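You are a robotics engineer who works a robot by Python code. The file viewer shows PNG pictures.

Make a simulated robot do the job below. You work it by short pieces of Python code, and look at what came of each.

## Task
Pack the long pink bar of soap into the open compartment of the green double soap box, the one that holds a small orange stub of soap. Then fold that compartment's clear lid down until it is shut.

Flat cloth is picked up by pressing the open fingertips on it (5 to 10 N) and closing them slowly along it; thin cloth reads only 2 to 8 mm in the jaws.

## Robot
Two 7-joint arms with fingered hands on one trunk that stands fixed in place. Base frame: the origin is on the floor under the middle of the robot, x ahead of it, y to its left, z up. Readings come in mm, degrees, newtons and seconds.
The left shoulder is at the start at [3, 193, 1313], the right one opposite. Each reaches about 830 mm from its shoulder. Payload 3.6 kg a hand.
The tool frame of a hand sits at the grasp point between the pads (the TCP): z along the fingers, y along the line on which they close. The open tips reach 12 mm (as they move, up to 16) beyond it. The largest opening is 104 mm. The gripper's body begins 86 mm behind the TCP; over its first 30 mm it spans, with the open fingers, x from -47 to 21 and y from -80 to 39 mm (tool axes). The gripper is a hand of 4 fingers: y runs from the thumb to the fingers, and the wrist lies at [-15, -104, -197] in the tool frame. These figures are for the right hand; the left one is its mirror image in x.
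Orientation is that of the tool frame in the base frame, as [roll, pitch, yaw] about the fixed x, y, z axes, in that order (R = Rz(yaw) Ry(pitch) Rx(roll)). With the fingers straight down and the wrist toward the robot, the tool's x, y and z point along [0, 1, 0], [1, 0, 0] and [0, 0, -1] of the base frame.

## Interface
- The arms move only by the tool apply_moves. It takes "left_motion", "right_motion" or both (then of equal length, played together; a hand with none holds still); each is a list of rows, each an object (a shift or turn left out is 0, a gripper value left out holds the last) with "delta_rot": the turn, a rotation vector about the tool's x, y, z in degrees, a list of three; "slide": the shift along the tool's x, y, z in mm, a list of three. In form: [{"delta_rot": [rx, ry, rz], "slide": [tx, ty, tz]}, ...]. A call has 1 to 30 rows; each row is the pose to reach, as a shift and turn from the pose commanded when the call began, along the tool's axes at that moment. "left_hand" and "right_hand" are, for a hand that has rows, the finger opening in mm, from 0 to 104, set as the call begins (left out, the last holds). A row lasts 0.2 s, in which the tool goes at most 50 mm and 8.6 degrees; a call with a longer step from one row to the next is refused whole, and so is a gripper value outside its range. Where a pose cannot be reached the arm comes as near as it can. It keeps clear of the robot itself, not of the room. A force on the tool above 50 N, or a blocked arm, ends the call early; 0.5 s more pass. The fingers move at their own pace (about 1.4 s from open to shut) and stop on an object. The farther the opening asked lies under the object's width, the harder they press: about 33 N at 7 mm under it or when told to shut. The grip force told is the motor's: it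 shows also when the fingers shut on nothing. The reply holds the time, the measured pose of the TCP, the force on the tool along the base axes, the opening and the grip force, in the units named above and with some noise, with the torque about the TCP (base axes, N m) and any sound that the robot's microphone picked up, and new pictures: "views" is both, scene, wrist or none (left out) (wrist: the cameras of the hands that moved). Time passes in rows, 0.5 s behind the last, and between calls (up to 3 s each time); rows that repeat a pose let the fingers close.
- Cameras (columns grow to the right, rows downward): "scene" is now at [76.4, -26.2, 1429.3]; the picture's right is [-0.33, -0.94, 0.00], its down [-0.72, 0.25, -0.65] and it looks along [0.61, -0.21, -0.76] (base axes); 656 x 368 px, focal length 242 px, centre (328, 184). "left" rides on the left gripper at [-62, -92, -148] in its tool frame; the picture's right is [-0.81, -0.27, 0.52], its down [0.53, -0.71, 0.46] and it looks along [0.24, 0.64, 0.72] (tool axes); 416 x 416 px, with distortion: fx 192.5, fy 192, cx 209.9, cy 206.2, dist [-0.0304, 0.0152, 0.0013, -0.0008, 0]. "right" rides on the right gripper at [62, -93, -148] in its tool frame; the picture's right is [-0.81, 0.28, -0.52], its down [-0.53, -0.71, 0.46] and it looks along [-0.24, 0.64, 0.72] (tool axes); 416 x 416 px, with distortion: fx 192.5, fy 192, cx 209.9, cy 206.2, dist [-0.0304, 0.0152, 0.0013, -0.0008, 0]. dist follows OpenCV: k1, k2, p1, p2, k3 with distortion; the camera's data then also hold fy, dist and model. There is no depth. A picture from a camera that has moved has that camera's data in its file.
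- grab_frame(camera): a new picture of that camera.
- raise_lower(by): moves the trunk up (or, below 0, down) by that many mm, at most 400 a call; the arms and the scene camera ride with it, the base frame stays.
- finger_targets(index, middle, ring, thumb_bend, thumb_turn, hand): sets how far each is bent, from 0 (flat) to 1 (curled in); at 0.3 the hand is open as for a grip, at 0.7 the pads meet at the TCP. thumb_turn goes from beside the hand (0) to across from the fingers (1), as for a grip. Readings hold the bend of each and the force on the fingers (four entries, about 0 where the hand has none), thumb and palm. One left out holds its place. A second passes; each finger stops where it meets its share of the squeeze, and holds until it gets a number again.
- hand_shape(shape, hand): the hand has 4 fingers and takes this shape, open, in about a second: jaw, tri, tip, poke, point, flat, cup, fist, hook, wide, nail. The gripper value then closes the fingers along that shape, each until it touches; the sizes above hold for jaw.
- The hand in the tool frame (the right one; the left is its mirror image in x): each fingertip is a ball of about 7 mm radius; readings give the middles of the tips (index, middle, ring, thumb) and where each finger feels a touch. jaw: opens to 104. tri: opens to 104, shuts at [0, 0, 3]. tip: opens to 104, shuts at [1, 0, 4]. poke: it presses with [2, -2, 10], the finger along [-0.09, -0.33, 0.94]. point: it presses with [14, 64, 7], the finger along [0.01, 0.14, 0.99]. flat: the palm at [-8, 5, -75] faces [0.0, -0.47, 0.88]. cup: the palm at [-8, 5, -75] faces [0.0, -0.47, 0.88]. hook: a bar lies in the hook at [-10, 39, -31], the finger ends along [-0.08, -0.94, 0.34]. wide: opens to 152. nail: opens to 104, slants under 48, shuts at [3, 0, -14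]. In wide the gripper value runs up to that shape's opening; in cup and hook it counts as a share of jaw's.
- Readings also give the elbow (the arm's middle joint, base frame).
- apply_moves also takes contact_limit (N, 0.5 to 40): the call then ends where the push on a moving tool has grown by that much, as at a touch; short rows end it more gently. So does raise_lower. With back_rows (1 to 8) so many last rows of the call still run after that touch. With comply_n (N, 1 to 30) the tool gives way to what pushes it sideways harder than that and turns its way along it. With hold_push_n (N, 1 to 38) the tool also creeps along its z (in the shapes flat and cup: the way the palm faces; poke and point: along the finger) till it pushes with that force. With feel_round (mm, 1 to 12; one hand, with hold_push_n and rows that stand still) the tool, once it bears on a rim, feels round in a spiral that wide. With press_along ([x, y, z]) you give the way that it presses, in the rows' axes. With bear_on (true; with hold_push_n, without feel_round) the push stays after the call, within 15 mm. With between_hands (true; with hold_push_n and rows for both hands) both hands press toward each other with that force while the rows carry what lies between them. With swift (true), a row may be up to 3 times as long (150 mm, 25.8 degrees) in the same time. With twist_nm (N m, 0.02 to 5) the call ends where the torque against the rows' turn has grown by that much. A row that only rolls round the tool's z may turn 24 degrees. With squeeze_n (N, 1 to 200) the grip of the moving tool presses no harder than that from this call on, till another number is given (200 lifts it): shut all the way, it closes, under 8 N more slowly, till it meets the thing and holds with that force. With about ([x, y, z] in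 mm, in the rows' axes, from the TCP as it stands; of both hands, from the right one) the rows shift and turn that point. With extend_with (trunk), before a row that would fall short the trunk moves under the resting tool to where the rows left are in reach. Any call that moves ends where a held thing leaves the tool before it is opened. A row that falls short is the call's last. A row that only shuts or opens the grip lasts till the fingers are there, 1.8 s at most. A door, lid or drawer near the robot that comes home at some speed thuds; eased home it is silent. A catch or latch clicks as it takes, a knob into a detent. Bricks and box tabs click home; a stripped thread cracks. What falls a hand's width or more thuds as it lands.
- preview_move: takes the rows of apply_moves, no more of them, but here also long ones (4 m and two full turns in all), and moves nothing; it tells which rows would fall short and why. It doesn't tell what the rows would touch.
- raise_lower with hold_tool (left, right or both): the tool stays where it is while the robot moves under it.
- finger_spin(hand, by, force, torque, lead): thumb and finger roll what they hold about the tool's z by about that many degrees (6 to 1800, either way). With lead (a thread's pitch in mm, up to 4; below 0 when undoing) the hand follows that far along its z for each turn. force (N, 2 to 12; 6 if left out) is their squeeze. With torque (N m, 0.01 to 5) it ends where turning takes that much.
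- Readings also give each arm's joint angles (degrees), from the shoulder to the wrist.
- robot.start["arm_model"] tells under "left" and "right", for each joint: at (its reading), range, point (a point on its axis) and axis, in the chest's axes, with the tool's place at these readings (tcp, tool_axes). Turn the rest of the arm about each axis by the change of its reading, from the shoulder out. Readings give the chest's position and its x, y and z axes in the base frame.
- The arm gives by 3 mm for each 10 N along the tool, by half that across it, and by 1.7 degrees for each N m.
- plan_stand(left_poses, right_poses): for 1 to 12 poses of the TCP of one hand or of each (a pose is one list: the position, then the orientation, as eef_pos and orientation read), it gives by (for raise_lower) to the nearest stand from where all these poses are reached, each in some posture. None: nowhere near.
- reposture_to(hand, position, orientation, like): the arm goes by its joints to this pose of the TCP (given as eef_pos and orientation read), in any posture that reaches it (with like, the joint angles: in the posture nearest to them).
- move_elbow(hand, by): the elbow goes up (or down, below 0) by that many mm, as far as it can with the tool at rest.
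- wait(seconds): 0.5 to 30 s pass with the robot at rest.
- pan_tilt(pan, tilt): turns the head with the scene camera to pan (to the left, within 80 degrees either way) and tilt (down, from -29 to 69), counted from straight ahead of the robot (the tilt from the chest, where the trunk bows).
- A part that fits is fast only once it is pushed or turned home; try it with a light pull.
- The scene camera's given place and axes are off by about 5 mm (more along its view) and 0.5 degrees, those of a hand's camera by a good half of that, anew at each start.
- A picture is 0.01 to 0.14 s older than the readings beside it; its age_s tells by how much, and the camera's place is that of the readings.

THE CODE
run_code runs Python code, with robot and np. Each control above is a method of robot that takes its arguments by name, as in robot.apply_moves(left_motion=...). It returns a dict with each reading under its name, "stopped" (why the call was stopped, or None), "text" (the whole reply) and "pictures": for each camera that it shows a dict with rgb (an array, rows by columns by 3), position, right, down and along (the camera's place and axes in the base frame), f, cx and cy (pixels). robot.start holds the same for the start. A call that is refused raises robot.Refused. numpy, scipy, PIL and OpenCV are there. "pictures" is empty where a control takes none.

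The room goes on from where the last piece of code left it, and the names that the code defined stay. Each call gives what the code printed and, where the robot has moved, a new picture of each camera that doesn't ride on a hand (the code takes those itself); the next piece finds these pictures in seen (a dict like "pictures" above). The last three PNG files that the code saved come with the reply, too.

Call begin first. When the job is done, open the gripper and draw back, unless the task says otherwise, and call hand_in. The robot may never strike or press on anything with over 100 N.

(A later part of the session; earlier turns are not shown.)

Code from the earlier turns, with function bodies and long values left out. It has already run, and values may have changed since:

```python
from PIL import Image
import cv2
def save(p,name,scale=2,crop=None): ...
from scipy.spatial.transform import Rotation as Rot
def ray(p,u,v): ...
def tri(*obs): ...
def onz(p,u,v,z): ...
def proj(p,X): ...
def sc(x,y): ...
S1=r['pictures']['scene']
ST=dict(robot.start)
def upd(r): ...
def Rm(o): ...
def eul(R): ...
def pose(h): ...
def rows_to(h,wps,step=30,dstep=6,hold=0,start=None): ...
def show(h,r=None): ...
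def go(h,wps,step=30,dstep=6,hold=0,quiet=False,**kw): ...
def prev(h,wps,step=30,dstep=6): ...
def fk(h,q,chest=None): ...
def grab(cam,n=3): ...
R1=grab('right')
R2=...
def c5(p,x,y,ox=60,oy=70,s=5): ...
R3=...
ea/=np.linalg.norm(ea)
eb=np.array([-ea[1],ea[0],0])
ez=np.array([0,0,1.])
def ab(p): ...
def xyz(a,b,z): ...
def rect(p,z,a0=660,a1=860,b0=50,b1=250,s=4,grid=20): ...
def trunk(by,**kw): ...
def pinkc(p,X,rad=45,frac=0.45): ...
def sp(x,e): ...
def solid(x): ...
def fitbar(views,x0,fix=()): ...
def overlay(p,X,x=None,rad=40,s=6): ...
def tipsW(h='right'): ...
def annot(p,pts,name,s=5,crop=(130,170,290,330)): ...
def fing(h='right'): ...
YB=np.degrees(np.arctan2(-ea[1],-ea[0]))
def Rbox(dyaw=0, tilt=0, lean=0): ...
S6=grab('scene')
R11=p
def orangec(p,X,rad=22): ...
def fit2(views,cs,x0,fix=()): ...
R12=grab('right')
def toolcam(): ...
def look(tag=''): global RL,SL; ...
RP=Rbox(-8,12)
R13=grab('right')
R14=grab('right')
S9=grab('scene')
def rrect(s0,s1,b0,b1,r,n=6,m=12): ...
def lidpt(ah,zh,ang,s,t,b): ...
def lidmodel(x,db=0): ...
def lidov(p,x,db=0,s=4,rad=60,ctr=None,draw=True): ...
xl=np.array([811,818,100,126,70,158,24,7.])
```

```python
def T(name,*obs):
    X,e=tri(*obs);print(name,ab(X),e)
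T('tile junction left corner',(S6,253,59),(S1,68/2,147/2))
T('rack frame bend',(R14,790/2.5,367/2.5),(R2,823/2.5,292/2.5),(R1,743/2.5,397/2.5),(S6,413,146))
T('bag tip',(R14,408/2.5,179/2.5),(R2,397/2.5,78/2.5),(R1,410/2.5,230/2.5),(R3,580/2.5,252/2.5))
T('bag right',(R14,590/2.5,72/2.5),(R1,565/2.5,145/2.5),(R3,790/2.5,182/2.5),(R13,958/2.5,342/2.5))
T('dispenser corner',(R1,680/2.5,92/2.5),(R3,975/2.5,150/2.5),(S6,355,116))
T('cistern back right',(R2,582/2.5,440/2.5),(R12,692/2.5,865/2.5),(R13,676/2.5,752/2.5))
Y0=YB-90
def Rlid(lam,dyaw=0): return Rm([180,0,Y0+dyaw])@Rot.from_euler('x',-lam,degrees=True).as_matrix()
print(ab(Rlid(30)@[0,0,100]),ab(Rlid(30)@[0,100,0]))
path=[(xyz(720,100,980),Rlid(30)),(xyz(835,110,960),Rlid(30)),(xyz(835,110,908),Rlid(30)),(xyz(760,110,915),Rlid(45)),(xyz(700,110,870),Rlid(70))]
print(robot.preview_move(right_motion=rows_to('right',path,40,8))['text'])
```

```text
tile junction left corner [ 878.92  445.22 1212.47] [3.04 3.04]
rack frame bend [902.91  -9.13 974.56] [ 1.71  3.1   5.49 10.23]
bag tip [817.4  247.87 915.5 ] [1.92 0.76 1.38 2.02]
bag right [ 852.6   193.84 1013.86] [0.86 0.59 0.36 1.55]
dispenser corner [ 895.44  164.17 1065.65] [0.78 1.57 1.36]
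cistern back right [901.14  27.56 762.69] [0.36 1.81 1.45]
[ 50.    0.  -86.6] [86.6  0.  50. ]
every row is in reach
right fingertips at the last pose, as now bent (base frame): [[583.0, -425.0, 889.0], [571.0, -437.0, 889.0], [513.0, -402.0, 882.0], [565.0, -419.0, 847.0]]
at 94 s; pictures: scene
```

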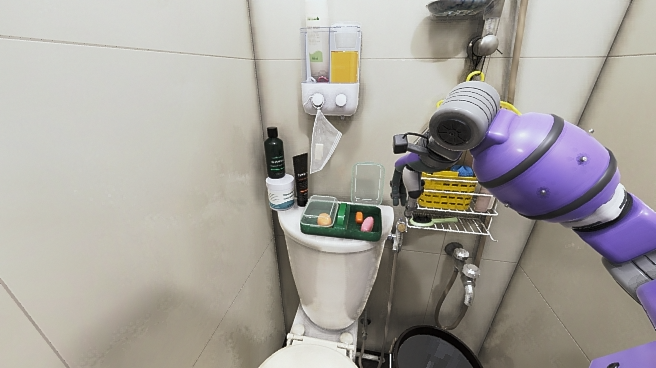

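```python
wp=[(xyz(660,80,960),Rlid(30)),(xyz(740,105,958),Rlid(30))]
print(prev('right',wp))
go('right',wp,step=15,hold=2,right_hand=50);fing()
def look2(x=None):
    global SL,RL
    p_,R_=pose('right');print('tcp ab',ab(p_),'tips',np.array([ab(t) for t in tipsW()[[0,1,3]]]).round(1).tolist())
    SL=grab('scene');u,v=proj(SL,xyz(780,110,880))[0]
    save(SL,'s.png',8,(int(u-60),int(v-65),int(u+60),int(v+50)))
    RL=grab('right');save(RL,'r.png',2.5)
    if x is not None:
        Image.fromarray(lidov(RL,x,-3,s=4,rad=110,ctr=lidpt(x[0],x[1],x[2],np.array(70.),np.array(10.),np.array(112.)))).save('o.png')
look2(xl)
```

```text
every row is in reach
right fingertips at the last pose, as now bent (base frame): [[615.0, -463.0, 965.0], [602.0, -476.0, 965.0], [553.0, -448.0, 1001.0], [581.0, -442.0, 943.0]]
right pos [ 595.7 -452.8  956.9] ori [150.1   0.2  44.8] F [-0.7, 0.6, -0.8] open 49.4 grip 0.1
   joints [80.6, 59.2, -23.6, 111.4, 11.4, -94.2, 58.6] elbow [229.5, -453.4, 936.6] ab [ 484.43 -153.53  936.6 ] stopped None
{'right_opening': 49.4, 'right_gripper_force': 0.1, 'right_bend': [0.51, 0.51, 0.95, 0.51, 1.0], 'right_finger forces': [0.0, 0.0, 0.0, 0.0, 0.0, 0.0], 'right_fingertips': [[8.3, 31.7, 3.9], [-9.1, 32.0, 3.9], [-25.6, -8.3, -54.4], [-0.5, -32.2, 2.7]], 'right_touch': [[5.3, 23.2, 11.8], None, None, None]}
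tcp ab [740.36 108.38 956.9 ] tips [[769.7, 116.9, 969.3], [770.1, 99.5, 969.5], [713.8, 107.6, 938.5]]
at 97 s; pictures: scene, s.png, r.png, o.png
```

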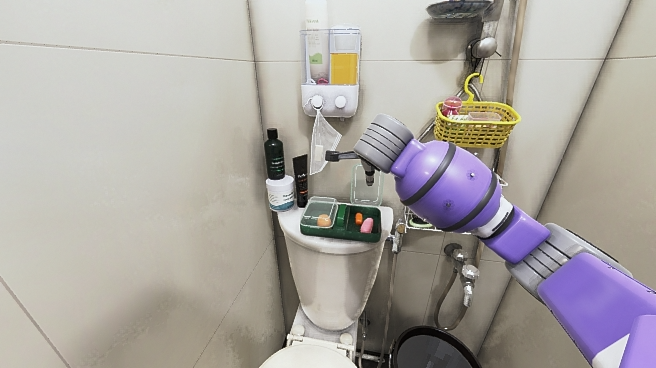

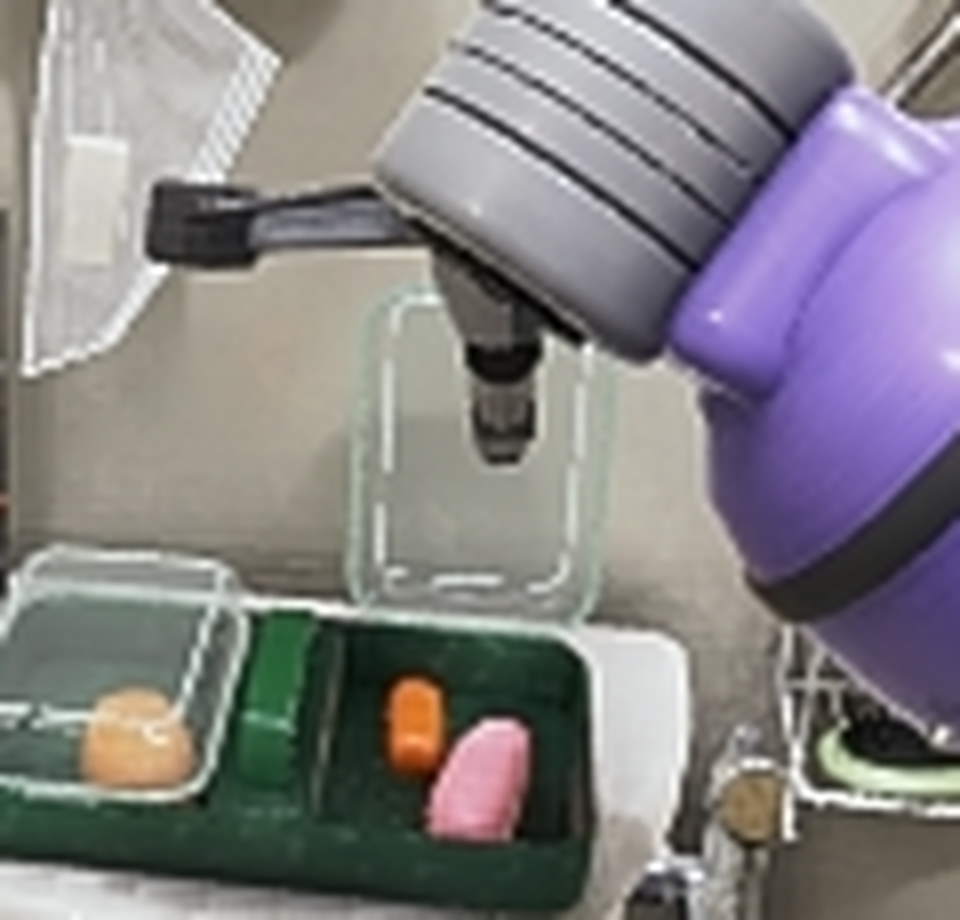

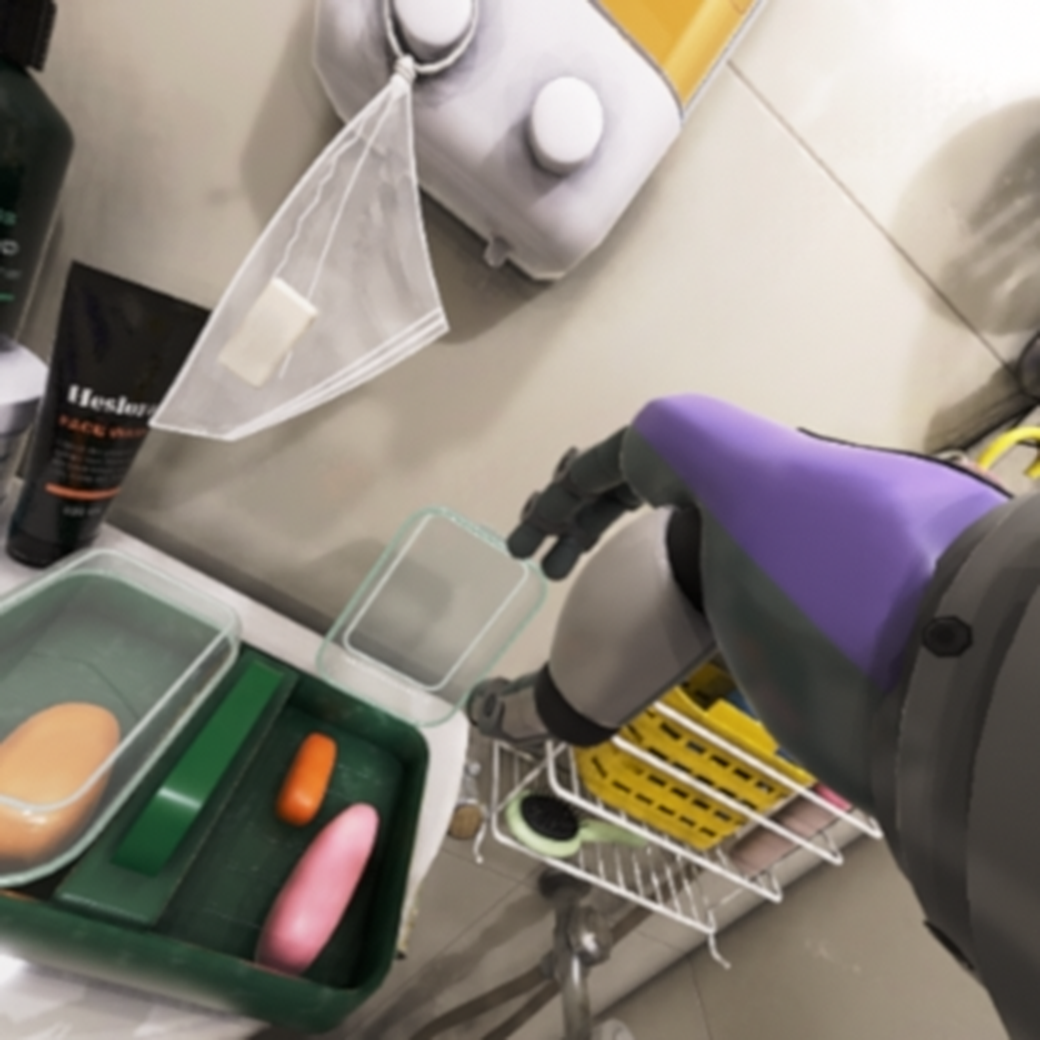

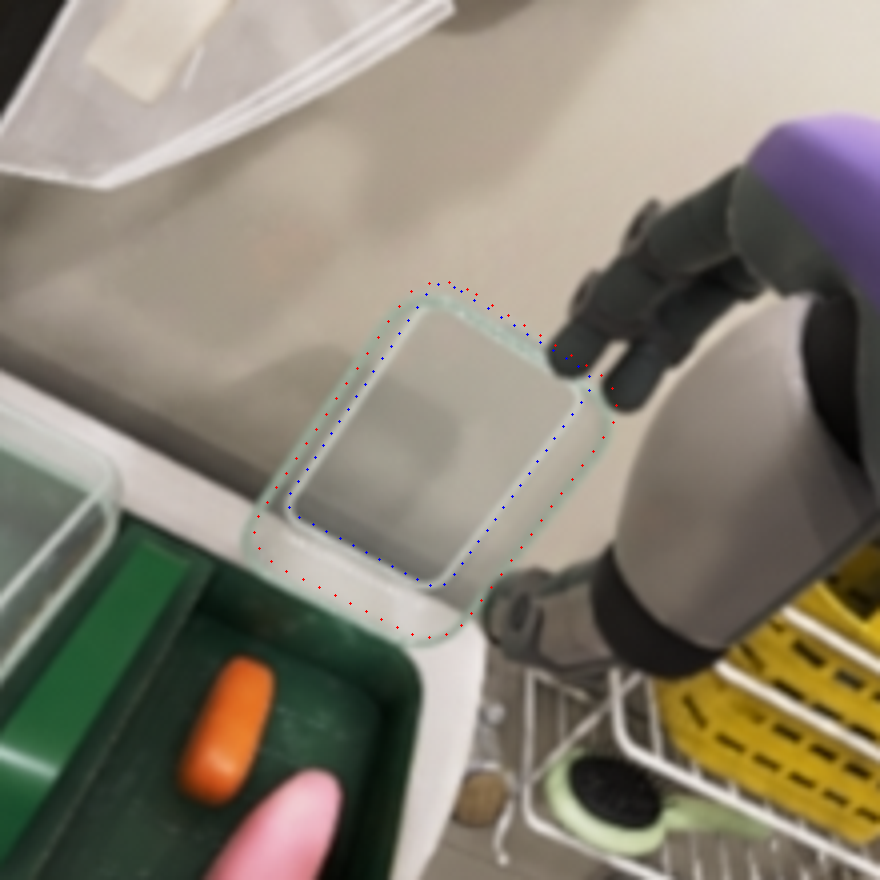

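```python
go('right',[(xyz(800,108,955),Rlid(30))],step=10,contact_limit=3)
go('right',[(xyz(836,108,950),Rlid(30))],step=4,hold=2,contact_limit=2)
look2(xl)
```

```text
right pos [ 635.8 -498.6  955.5] ori [150.    0.2  44.2] F [0.3, 0.5, -0.3] open 49.4 grip 0.1
   joints [84.9, 56.4, -24.5, 97.5, 10.3, -84.7, 53.7] elbow [248.9, -443.4, 938.5] ab [ 490.87 -132.68  938.5 ] stopped None
right pos [ 662.1 -519.8  949.3] ori [150.2  -0.3  44.3] F [-0.7, 0.1, -0.1] open 49.4 grip 0.0
   joints [88.0, 53.6, -25.3, 87.9, 9.2, -78.2, 51.1] elbow [261.4, -438.2, 939.3] ab [ 495.91 -120.11  939.3 ] stopped None
tcp ab [834.69 108.89 949.3 ] tips [[864.2, 117.1, 961.7], [864.4, 99.7, 961.8], [808.1, 108.5, 931.0]]
at 102 s; pictures: scene, s.png, r.png, o.png
```

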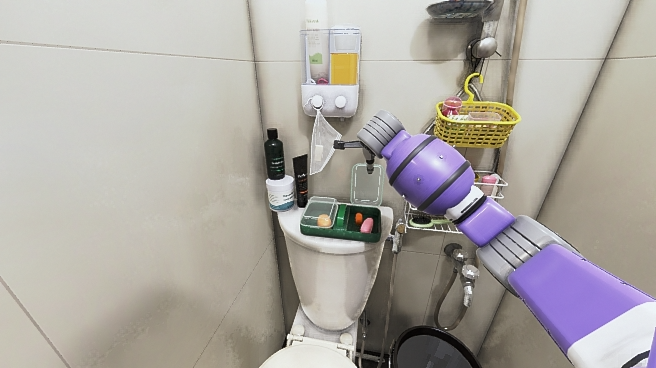

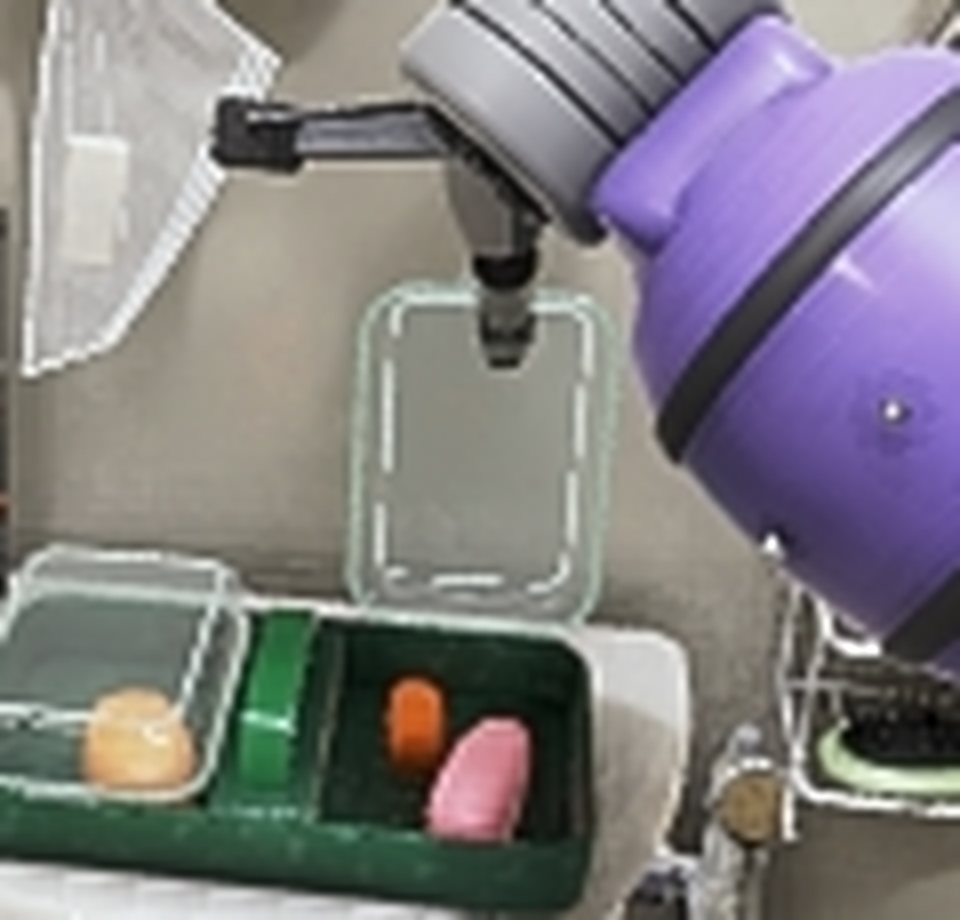

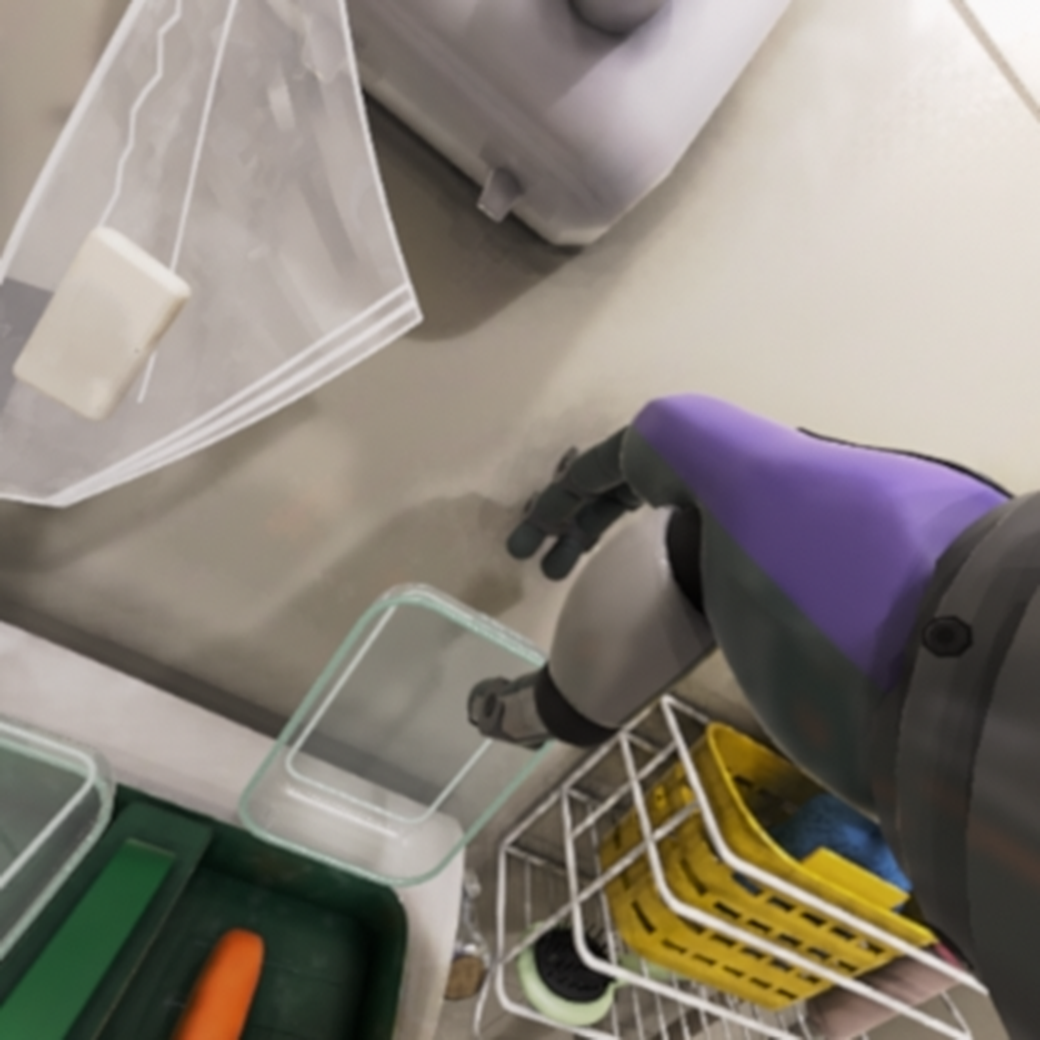

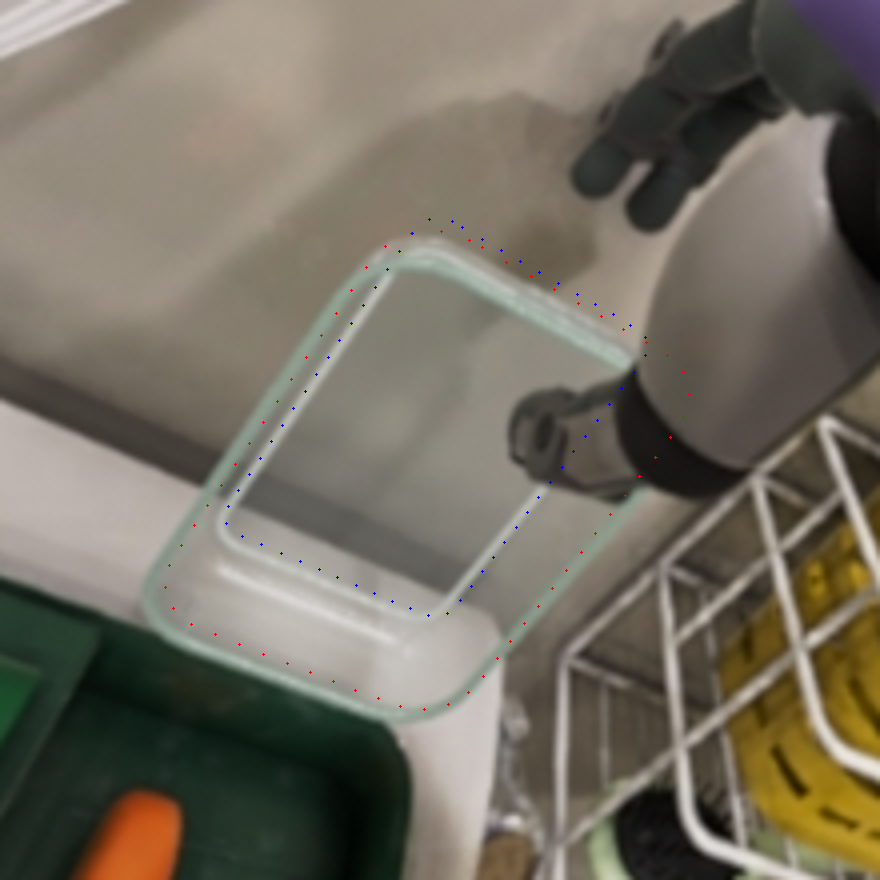

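```python
go('right',[(xyz(837,110,906),Rlid(30))],step=3,hold=2,contact_limit=1.5)
fing();look2(xl)
```

```text
right pos [ 664.1 -520.   910.3] ori [149.5   0.1  44.9] F [-0.7, 0.3, -0.2] open 49.4 grip 0.1
   joints [83.1, 54.4, -26.6, 87.8, 7.5, -73.9, 55.6] elbow [251.3, -437.5, 927.3] ab [ 488.33 -126.83  927.3 ] stopped stopped in row 16 (right hand): the force on the tool changed by as much as was asked; the commanded pose now lies on the row's line, as far along as the tool got
{'right_opening': 49.4, 'right_gripper_force': 0.1, 'right_bend': [0.51, 0.51, 0.95, 0.51, 1.0], 'right_finger forces': [0.1, 0.1, 0.0, 0.0, 0.0, 0.0], 'right_fingertips': [[8.3, 31.7, 3.9], [-9.1, 32.0, 3.9], [-25.6, -8.3, -54.4], [-0.5, -32.2, 2.7]], 'right_touch': [[5.3, 23.2, 11.8], None, None, None]}
tcp ab [836.24 110.18 910.3 ] tips [[865.5, 118.7, 923.0], [865.9, 101.3, 923.2], [809.9, 109.4, 891.6]]
at 106 s; pictures: scene, s.png, r.png, o.png
```

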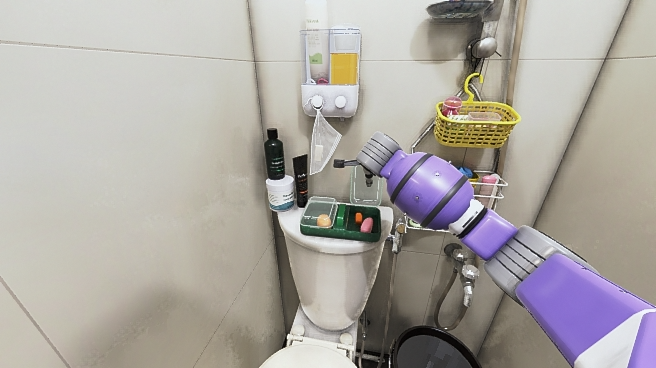

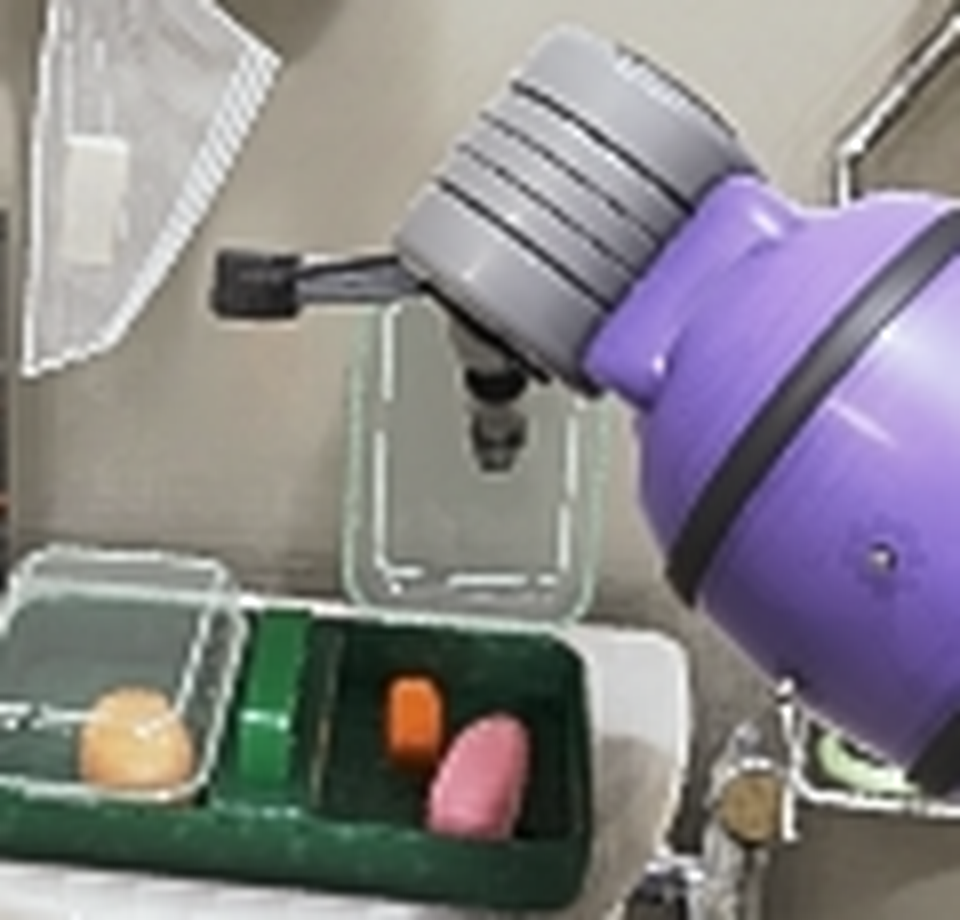

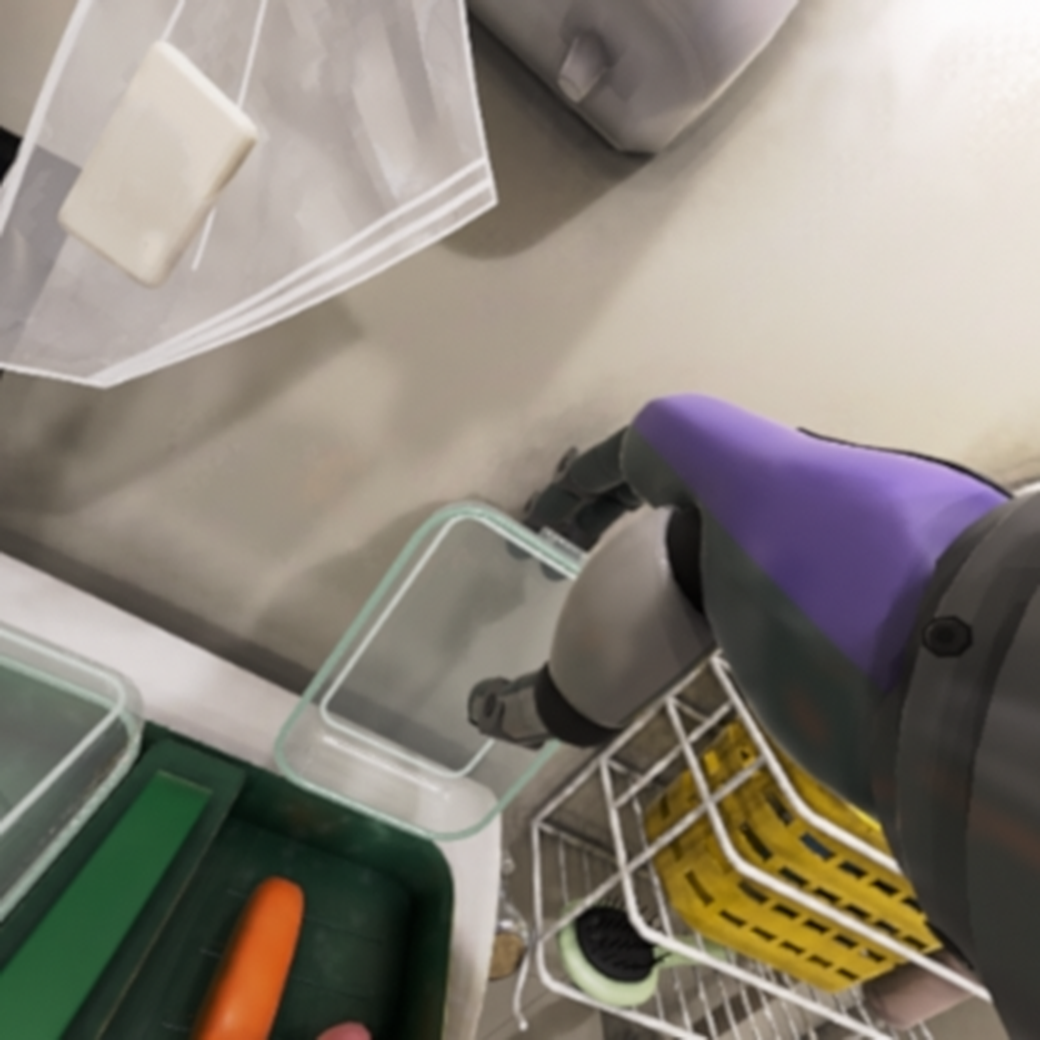

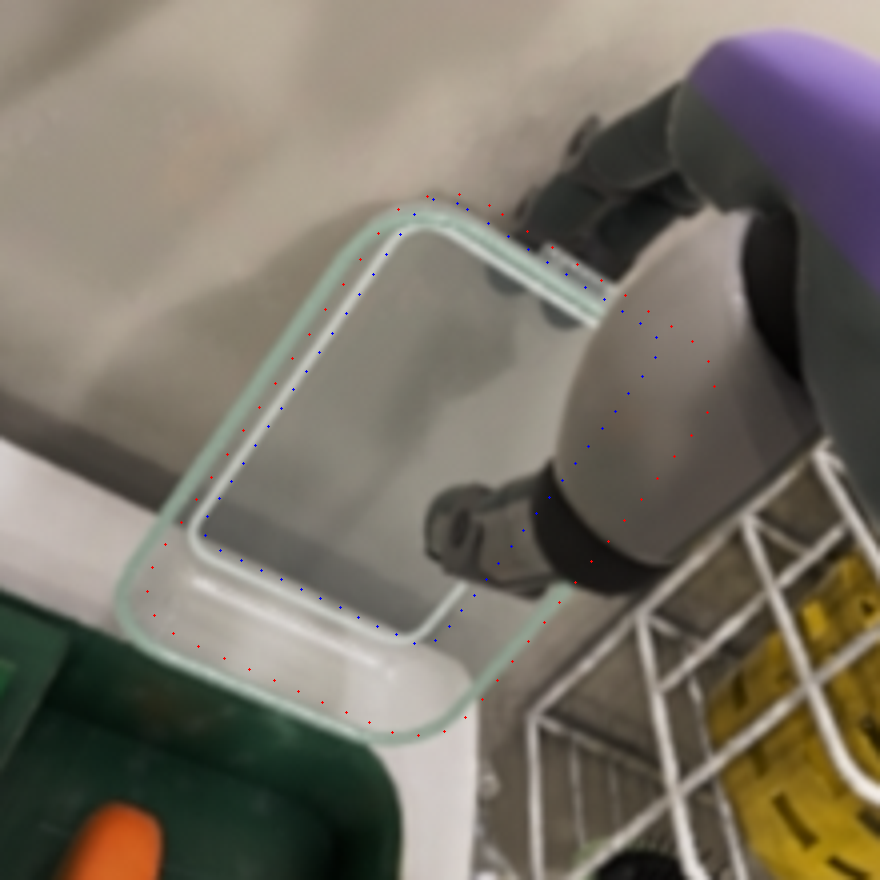

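```python
AH,ZH=811.,817.
def lidpose(ang,lam,s,t=31,b=111):
    R=Rlid(lam);tip=np.mean(np.array(ST['right_fingertips'])[:2],0)
    X=lidpt(AH,ZH,ang,np.array(float(s)),np.array(float(t)),np.array(float(b)))
    return X-R@tip,R
wp=[lidpose(100,30,115,34),lidpose(95,31,114),lidpose(88,33,112),lidpose(82,36,111),lidpose(75,39,110)]
for w in wp: print(ab(w[0]))
go('right',wp,step=3,dstep=2,hold=2,contact_limit=2.5)
xl2=xl.copy();xl2[2]=75;xl2[1]=816
fing();look2(xl2)
```

```text
[834.92 111.4  911.8 ]
[822.51 111.4  914.8 ]
[809.24 111.4  915.94]
[798.19 111.4  915.67]
[785.27 111.4  914.26]
right pos [ 628.6 -483.9  914.7] ori [141.    0.   44.3] F [0.2, 0.4, 0.1] open 49.2 grip 0.1
   joints [72.7, 57.9, -25.5, 104.5, -2.6, -79.7, 65.9] elbow [216.7, -449.9, 913.7] ab [ 472.97 -160.22  913.7 ] stopped None
{'right_opening': 49.2, 'right_gripper_force': 0.1, 'right_bend': [0.51, 0.5, 0.95, 0.51, 1.0], 'right_finger forces': [0.0, 0.1, 0.0, 0.0, 0.0, 0.1], 'right_fingertips': [[8.3, 31.7, 3.9], [-9.1, 32.0, 3.9], [-25.6, -8.3, -54.4], [-0.5, -32.2, 2.7]], 'right_touch': [[5.3, 23.2, 11.8], None, None, None]}
tcp ab [785.6 110.1 914.7] tips [[812.7, 118.3, 931.6], [812.9, 100.9, 931.8], [762.3, 109.7, 892.3]]
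at 110 s; pictures: scene, s.png, r.png, o.png
```

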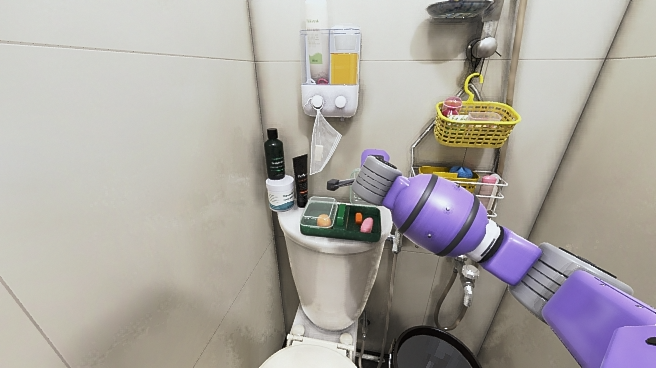

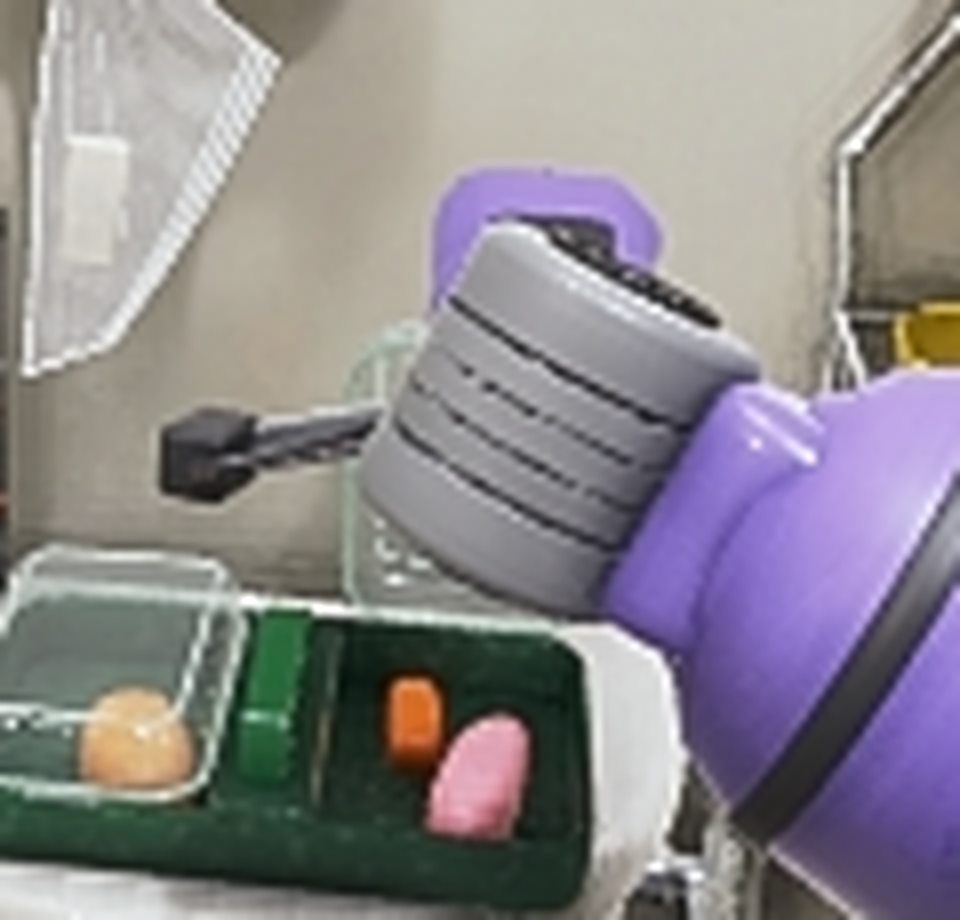

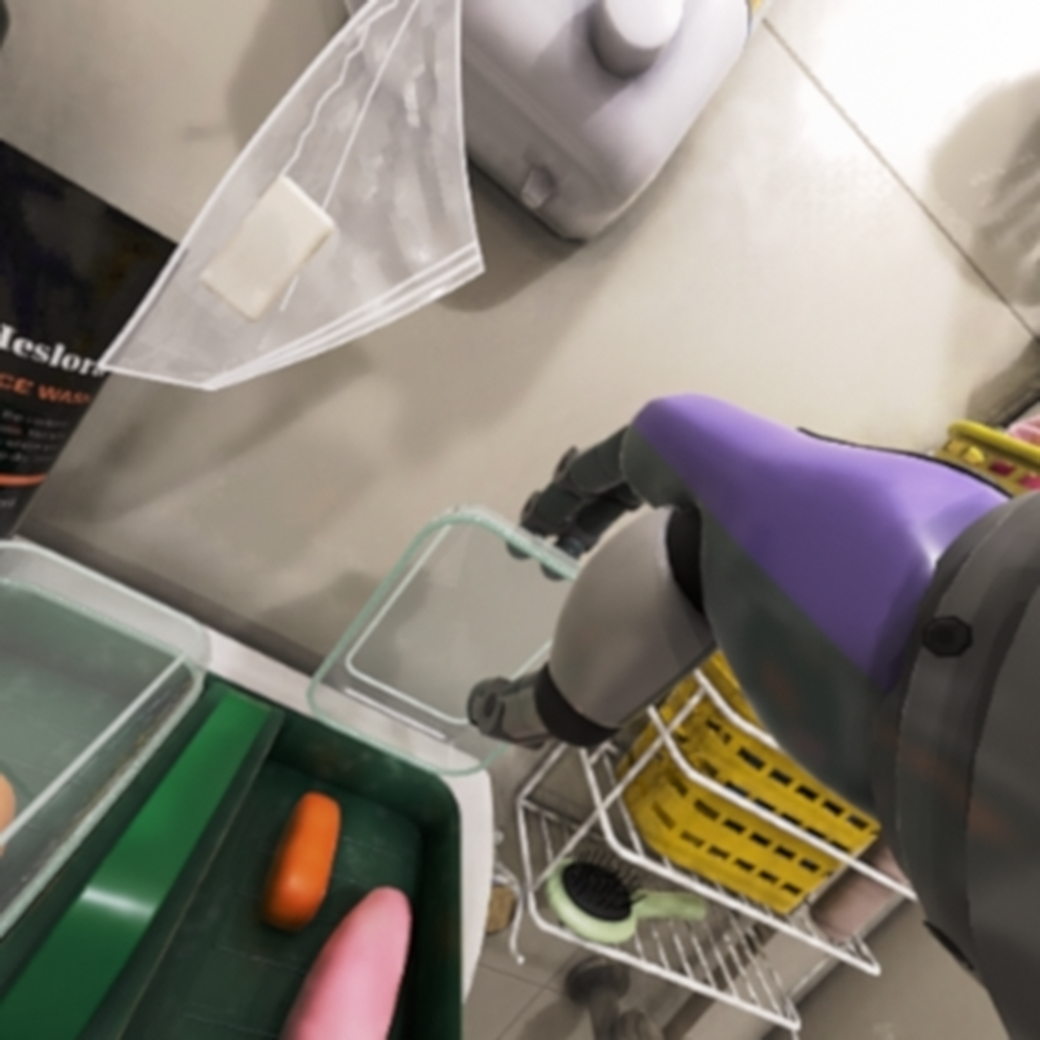

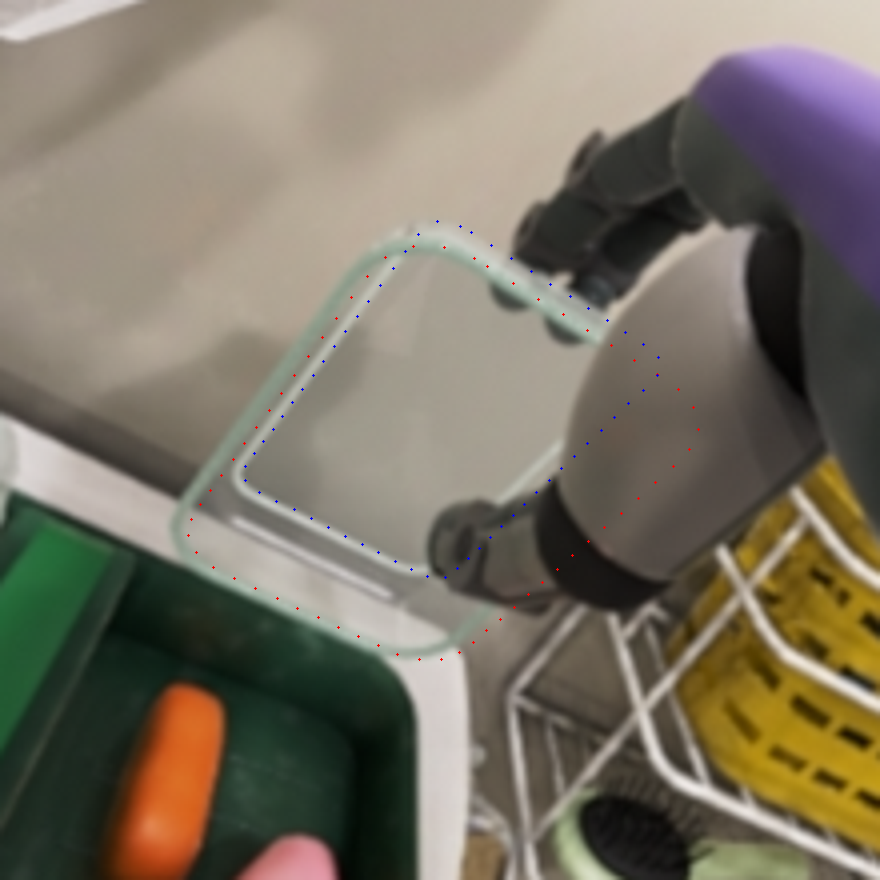

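```python
wp=[lidpose(68,42,110),lidpose(61,45,110),lidpose(55,48,110)]
print(prev('right',wp))
go('right',wp,step=3,dstep=2,hold=2,contact_limit=2.5)
xl2[2]=55
fing();look2(xl2)
```

```text
every row is in reach
right fingertips at the last pose, as now bent (base frame): [[628.0, -468.0, 925.0], [615.0, -481.0, 925.0], [555.0, -442.0, 936.0], [591.0, -443.0, 878.0]]
right pos [ 604.4 -456.5  904.3] ori [132.1   0.   44.6] F [0.0, 0.0, 0.0] open 49.2 grip 0.1
   joints [64.4, 59.5, -28.1, 113.4, -16.0, -82.4, 75.4] elbow [195.4, -454.3, 902.8] ab [ 461.2  -178.51  902.8 ] stopped None
{'right_opening': 49.2, 'right_gripper_force': 0.1, 'right_bend': [0.51, 0.5, 0.95, 0.51, 1.0], 'right_finger forces': [0.0, 0.1, 0.0, 0.1, 0.1, 0.1], 'right_fingertips': [[8.3, 31.7, 3.9], [-9.1, 32.0, 3.9], [-25.6, -8.3, -54.4], [-0.5, -32.2, 2.7]], 'right_touch': [[5.3, 23.2, 11.8], None, None, None]}
tcp ab [749.1 112.  904.3] tips [[773.2, 120.4, 925.2], [773.5, 103.0, 925.4], [729.5, 111.4, 878.6]]
at 114 s; pictures: scene, s.png, r.png, o.png
```

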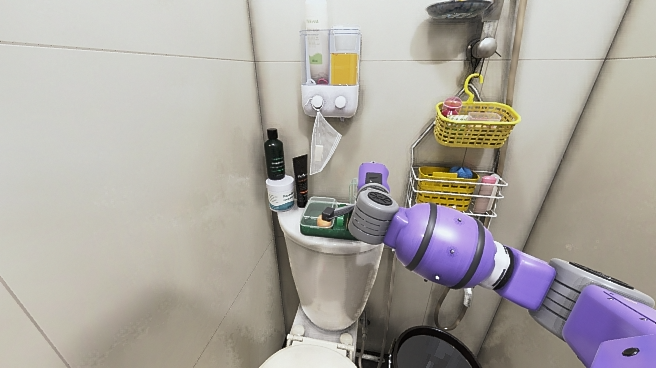

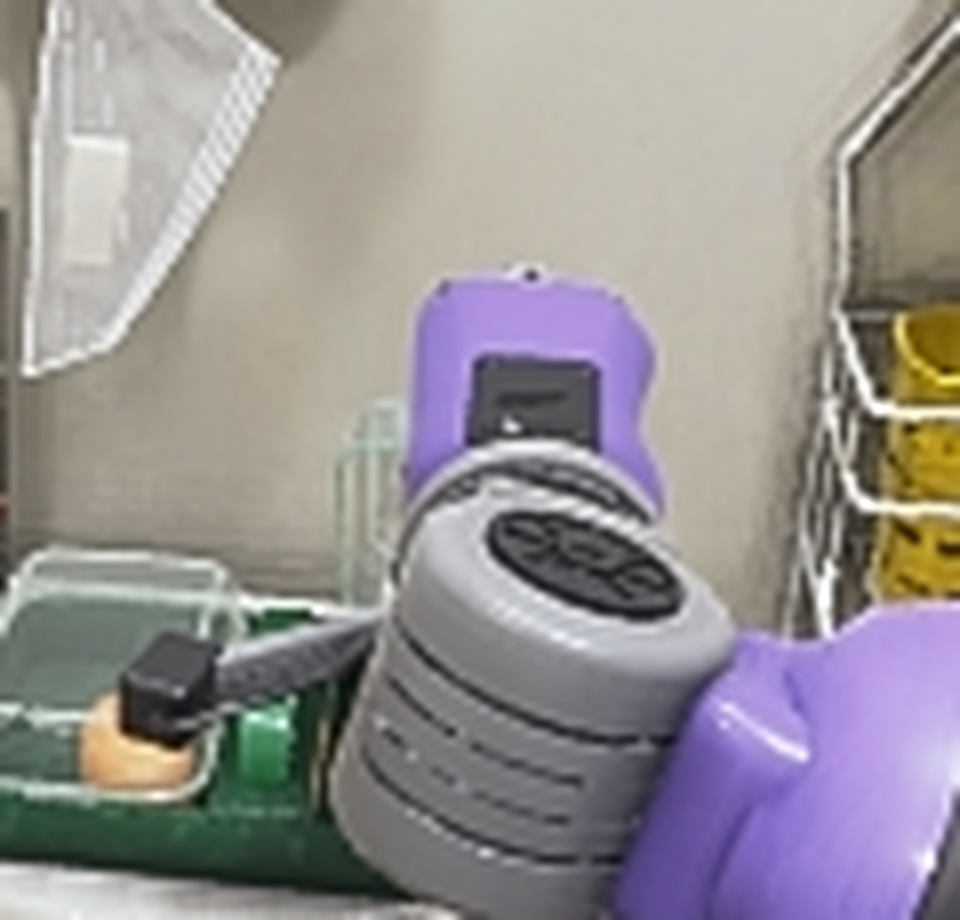

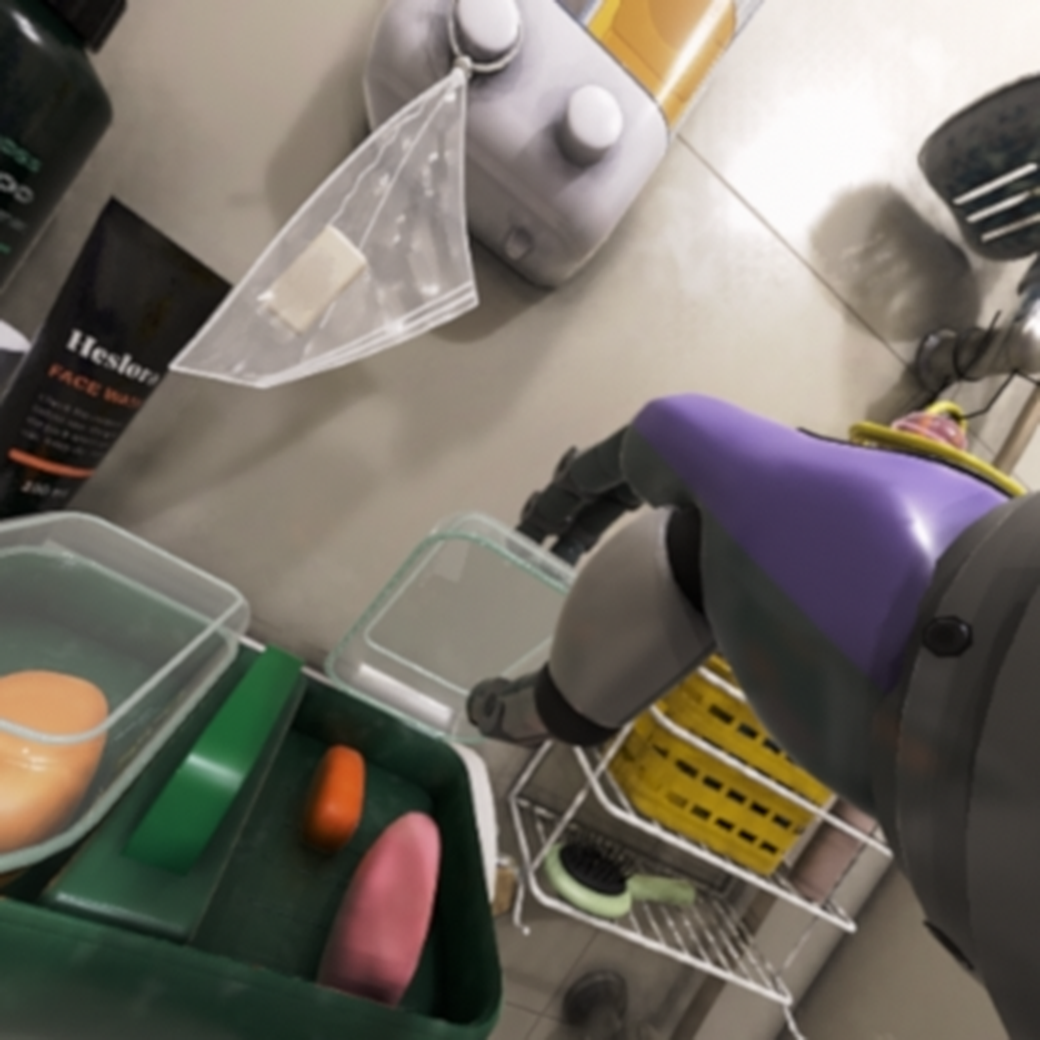

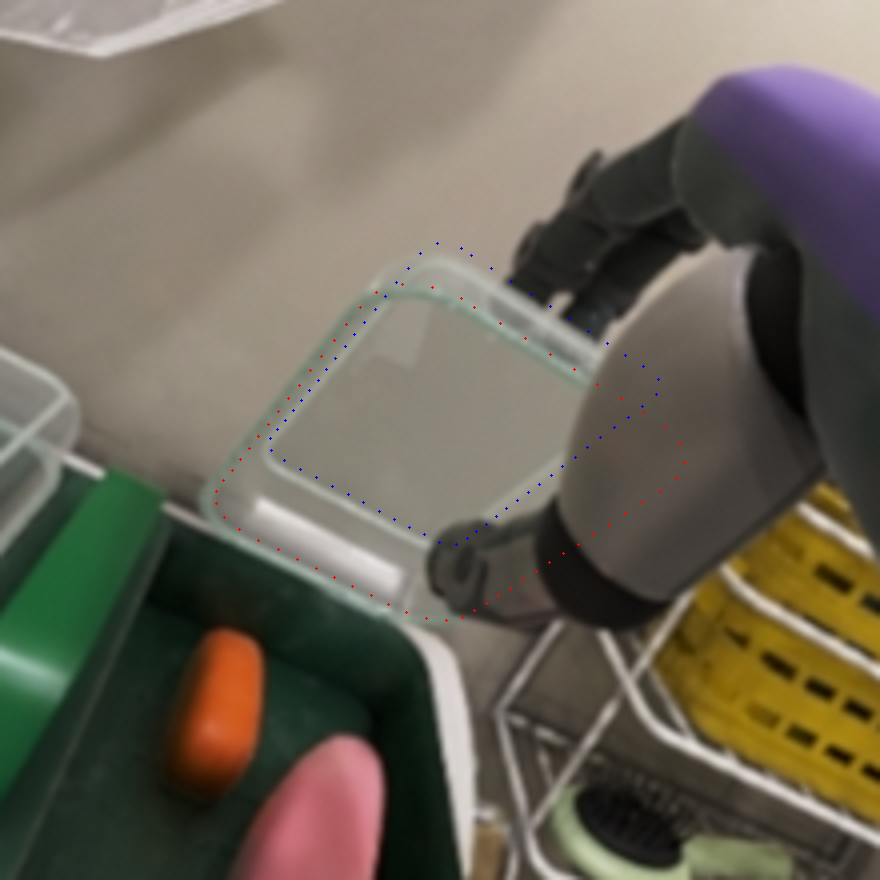

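```python
go('right',[lidpose(55,48,112,37),lidpose(55,48,165,37)],step=5,contact_limit=2.5)
go('right',[(xyz(690,112,985),Rlid(30))],step=12,hold=1)
r=upd(robot.hand_shape(shape='poke',hand='right'));fing()
look2(xl2)
```

```text
right pos [ 585.1 -437.4  953.4] ori [132.1   0.   44.5] F [-0.5, -0.6, -0.4] open 49.2 grip 0.0
   joints [68.2, 60.1, -25.4, 120.9, -11.7, -90.0, 68.8] elbow [205.4, -455.6, 912.8] ab [ 469.13 -172.28  912.8 ] stopped None
right pos [ 563.5 -414.1  984.5] ori [149.7  -0.1  44.5] F [0.0, 0.2, 0.5] open 49.2 grip 0.2
   joints [82.5, 55.8, -21.2, 121.0, 9.8, -106.7, 56.3] elbow [243.3, -447.0, 930.3] ab [ 489.52 -139.2   930.3 ] stopped None
{'right_opening': 0.0, 'right_gripper_force': 0.1, 'right_bend': [0.68, 0.91, 0.91, 1.0, 0.94], 'right_finger forces': [0.0, 0.1, 0.0, 0.0, 0.0, 0.0], 'right_fingertips': [[1.9, 3.8, 4.4], [-9.2, -2.5, -45.3], [-25.0, -7.2, -49.0], [10.5, -0.5, -36.3]], 'right_touch': [[5.3, 23.2, 11.8], None, None, None]}
tcp ab [690.26 112.55 984.6 ] tips [[695.8, 114.5, 982.7], [665.2, 103.3, 1022.4], [671.4, 123.0, 1015.7]]
at 120 s; pictures: scene, s.png, r.png, o.png
```

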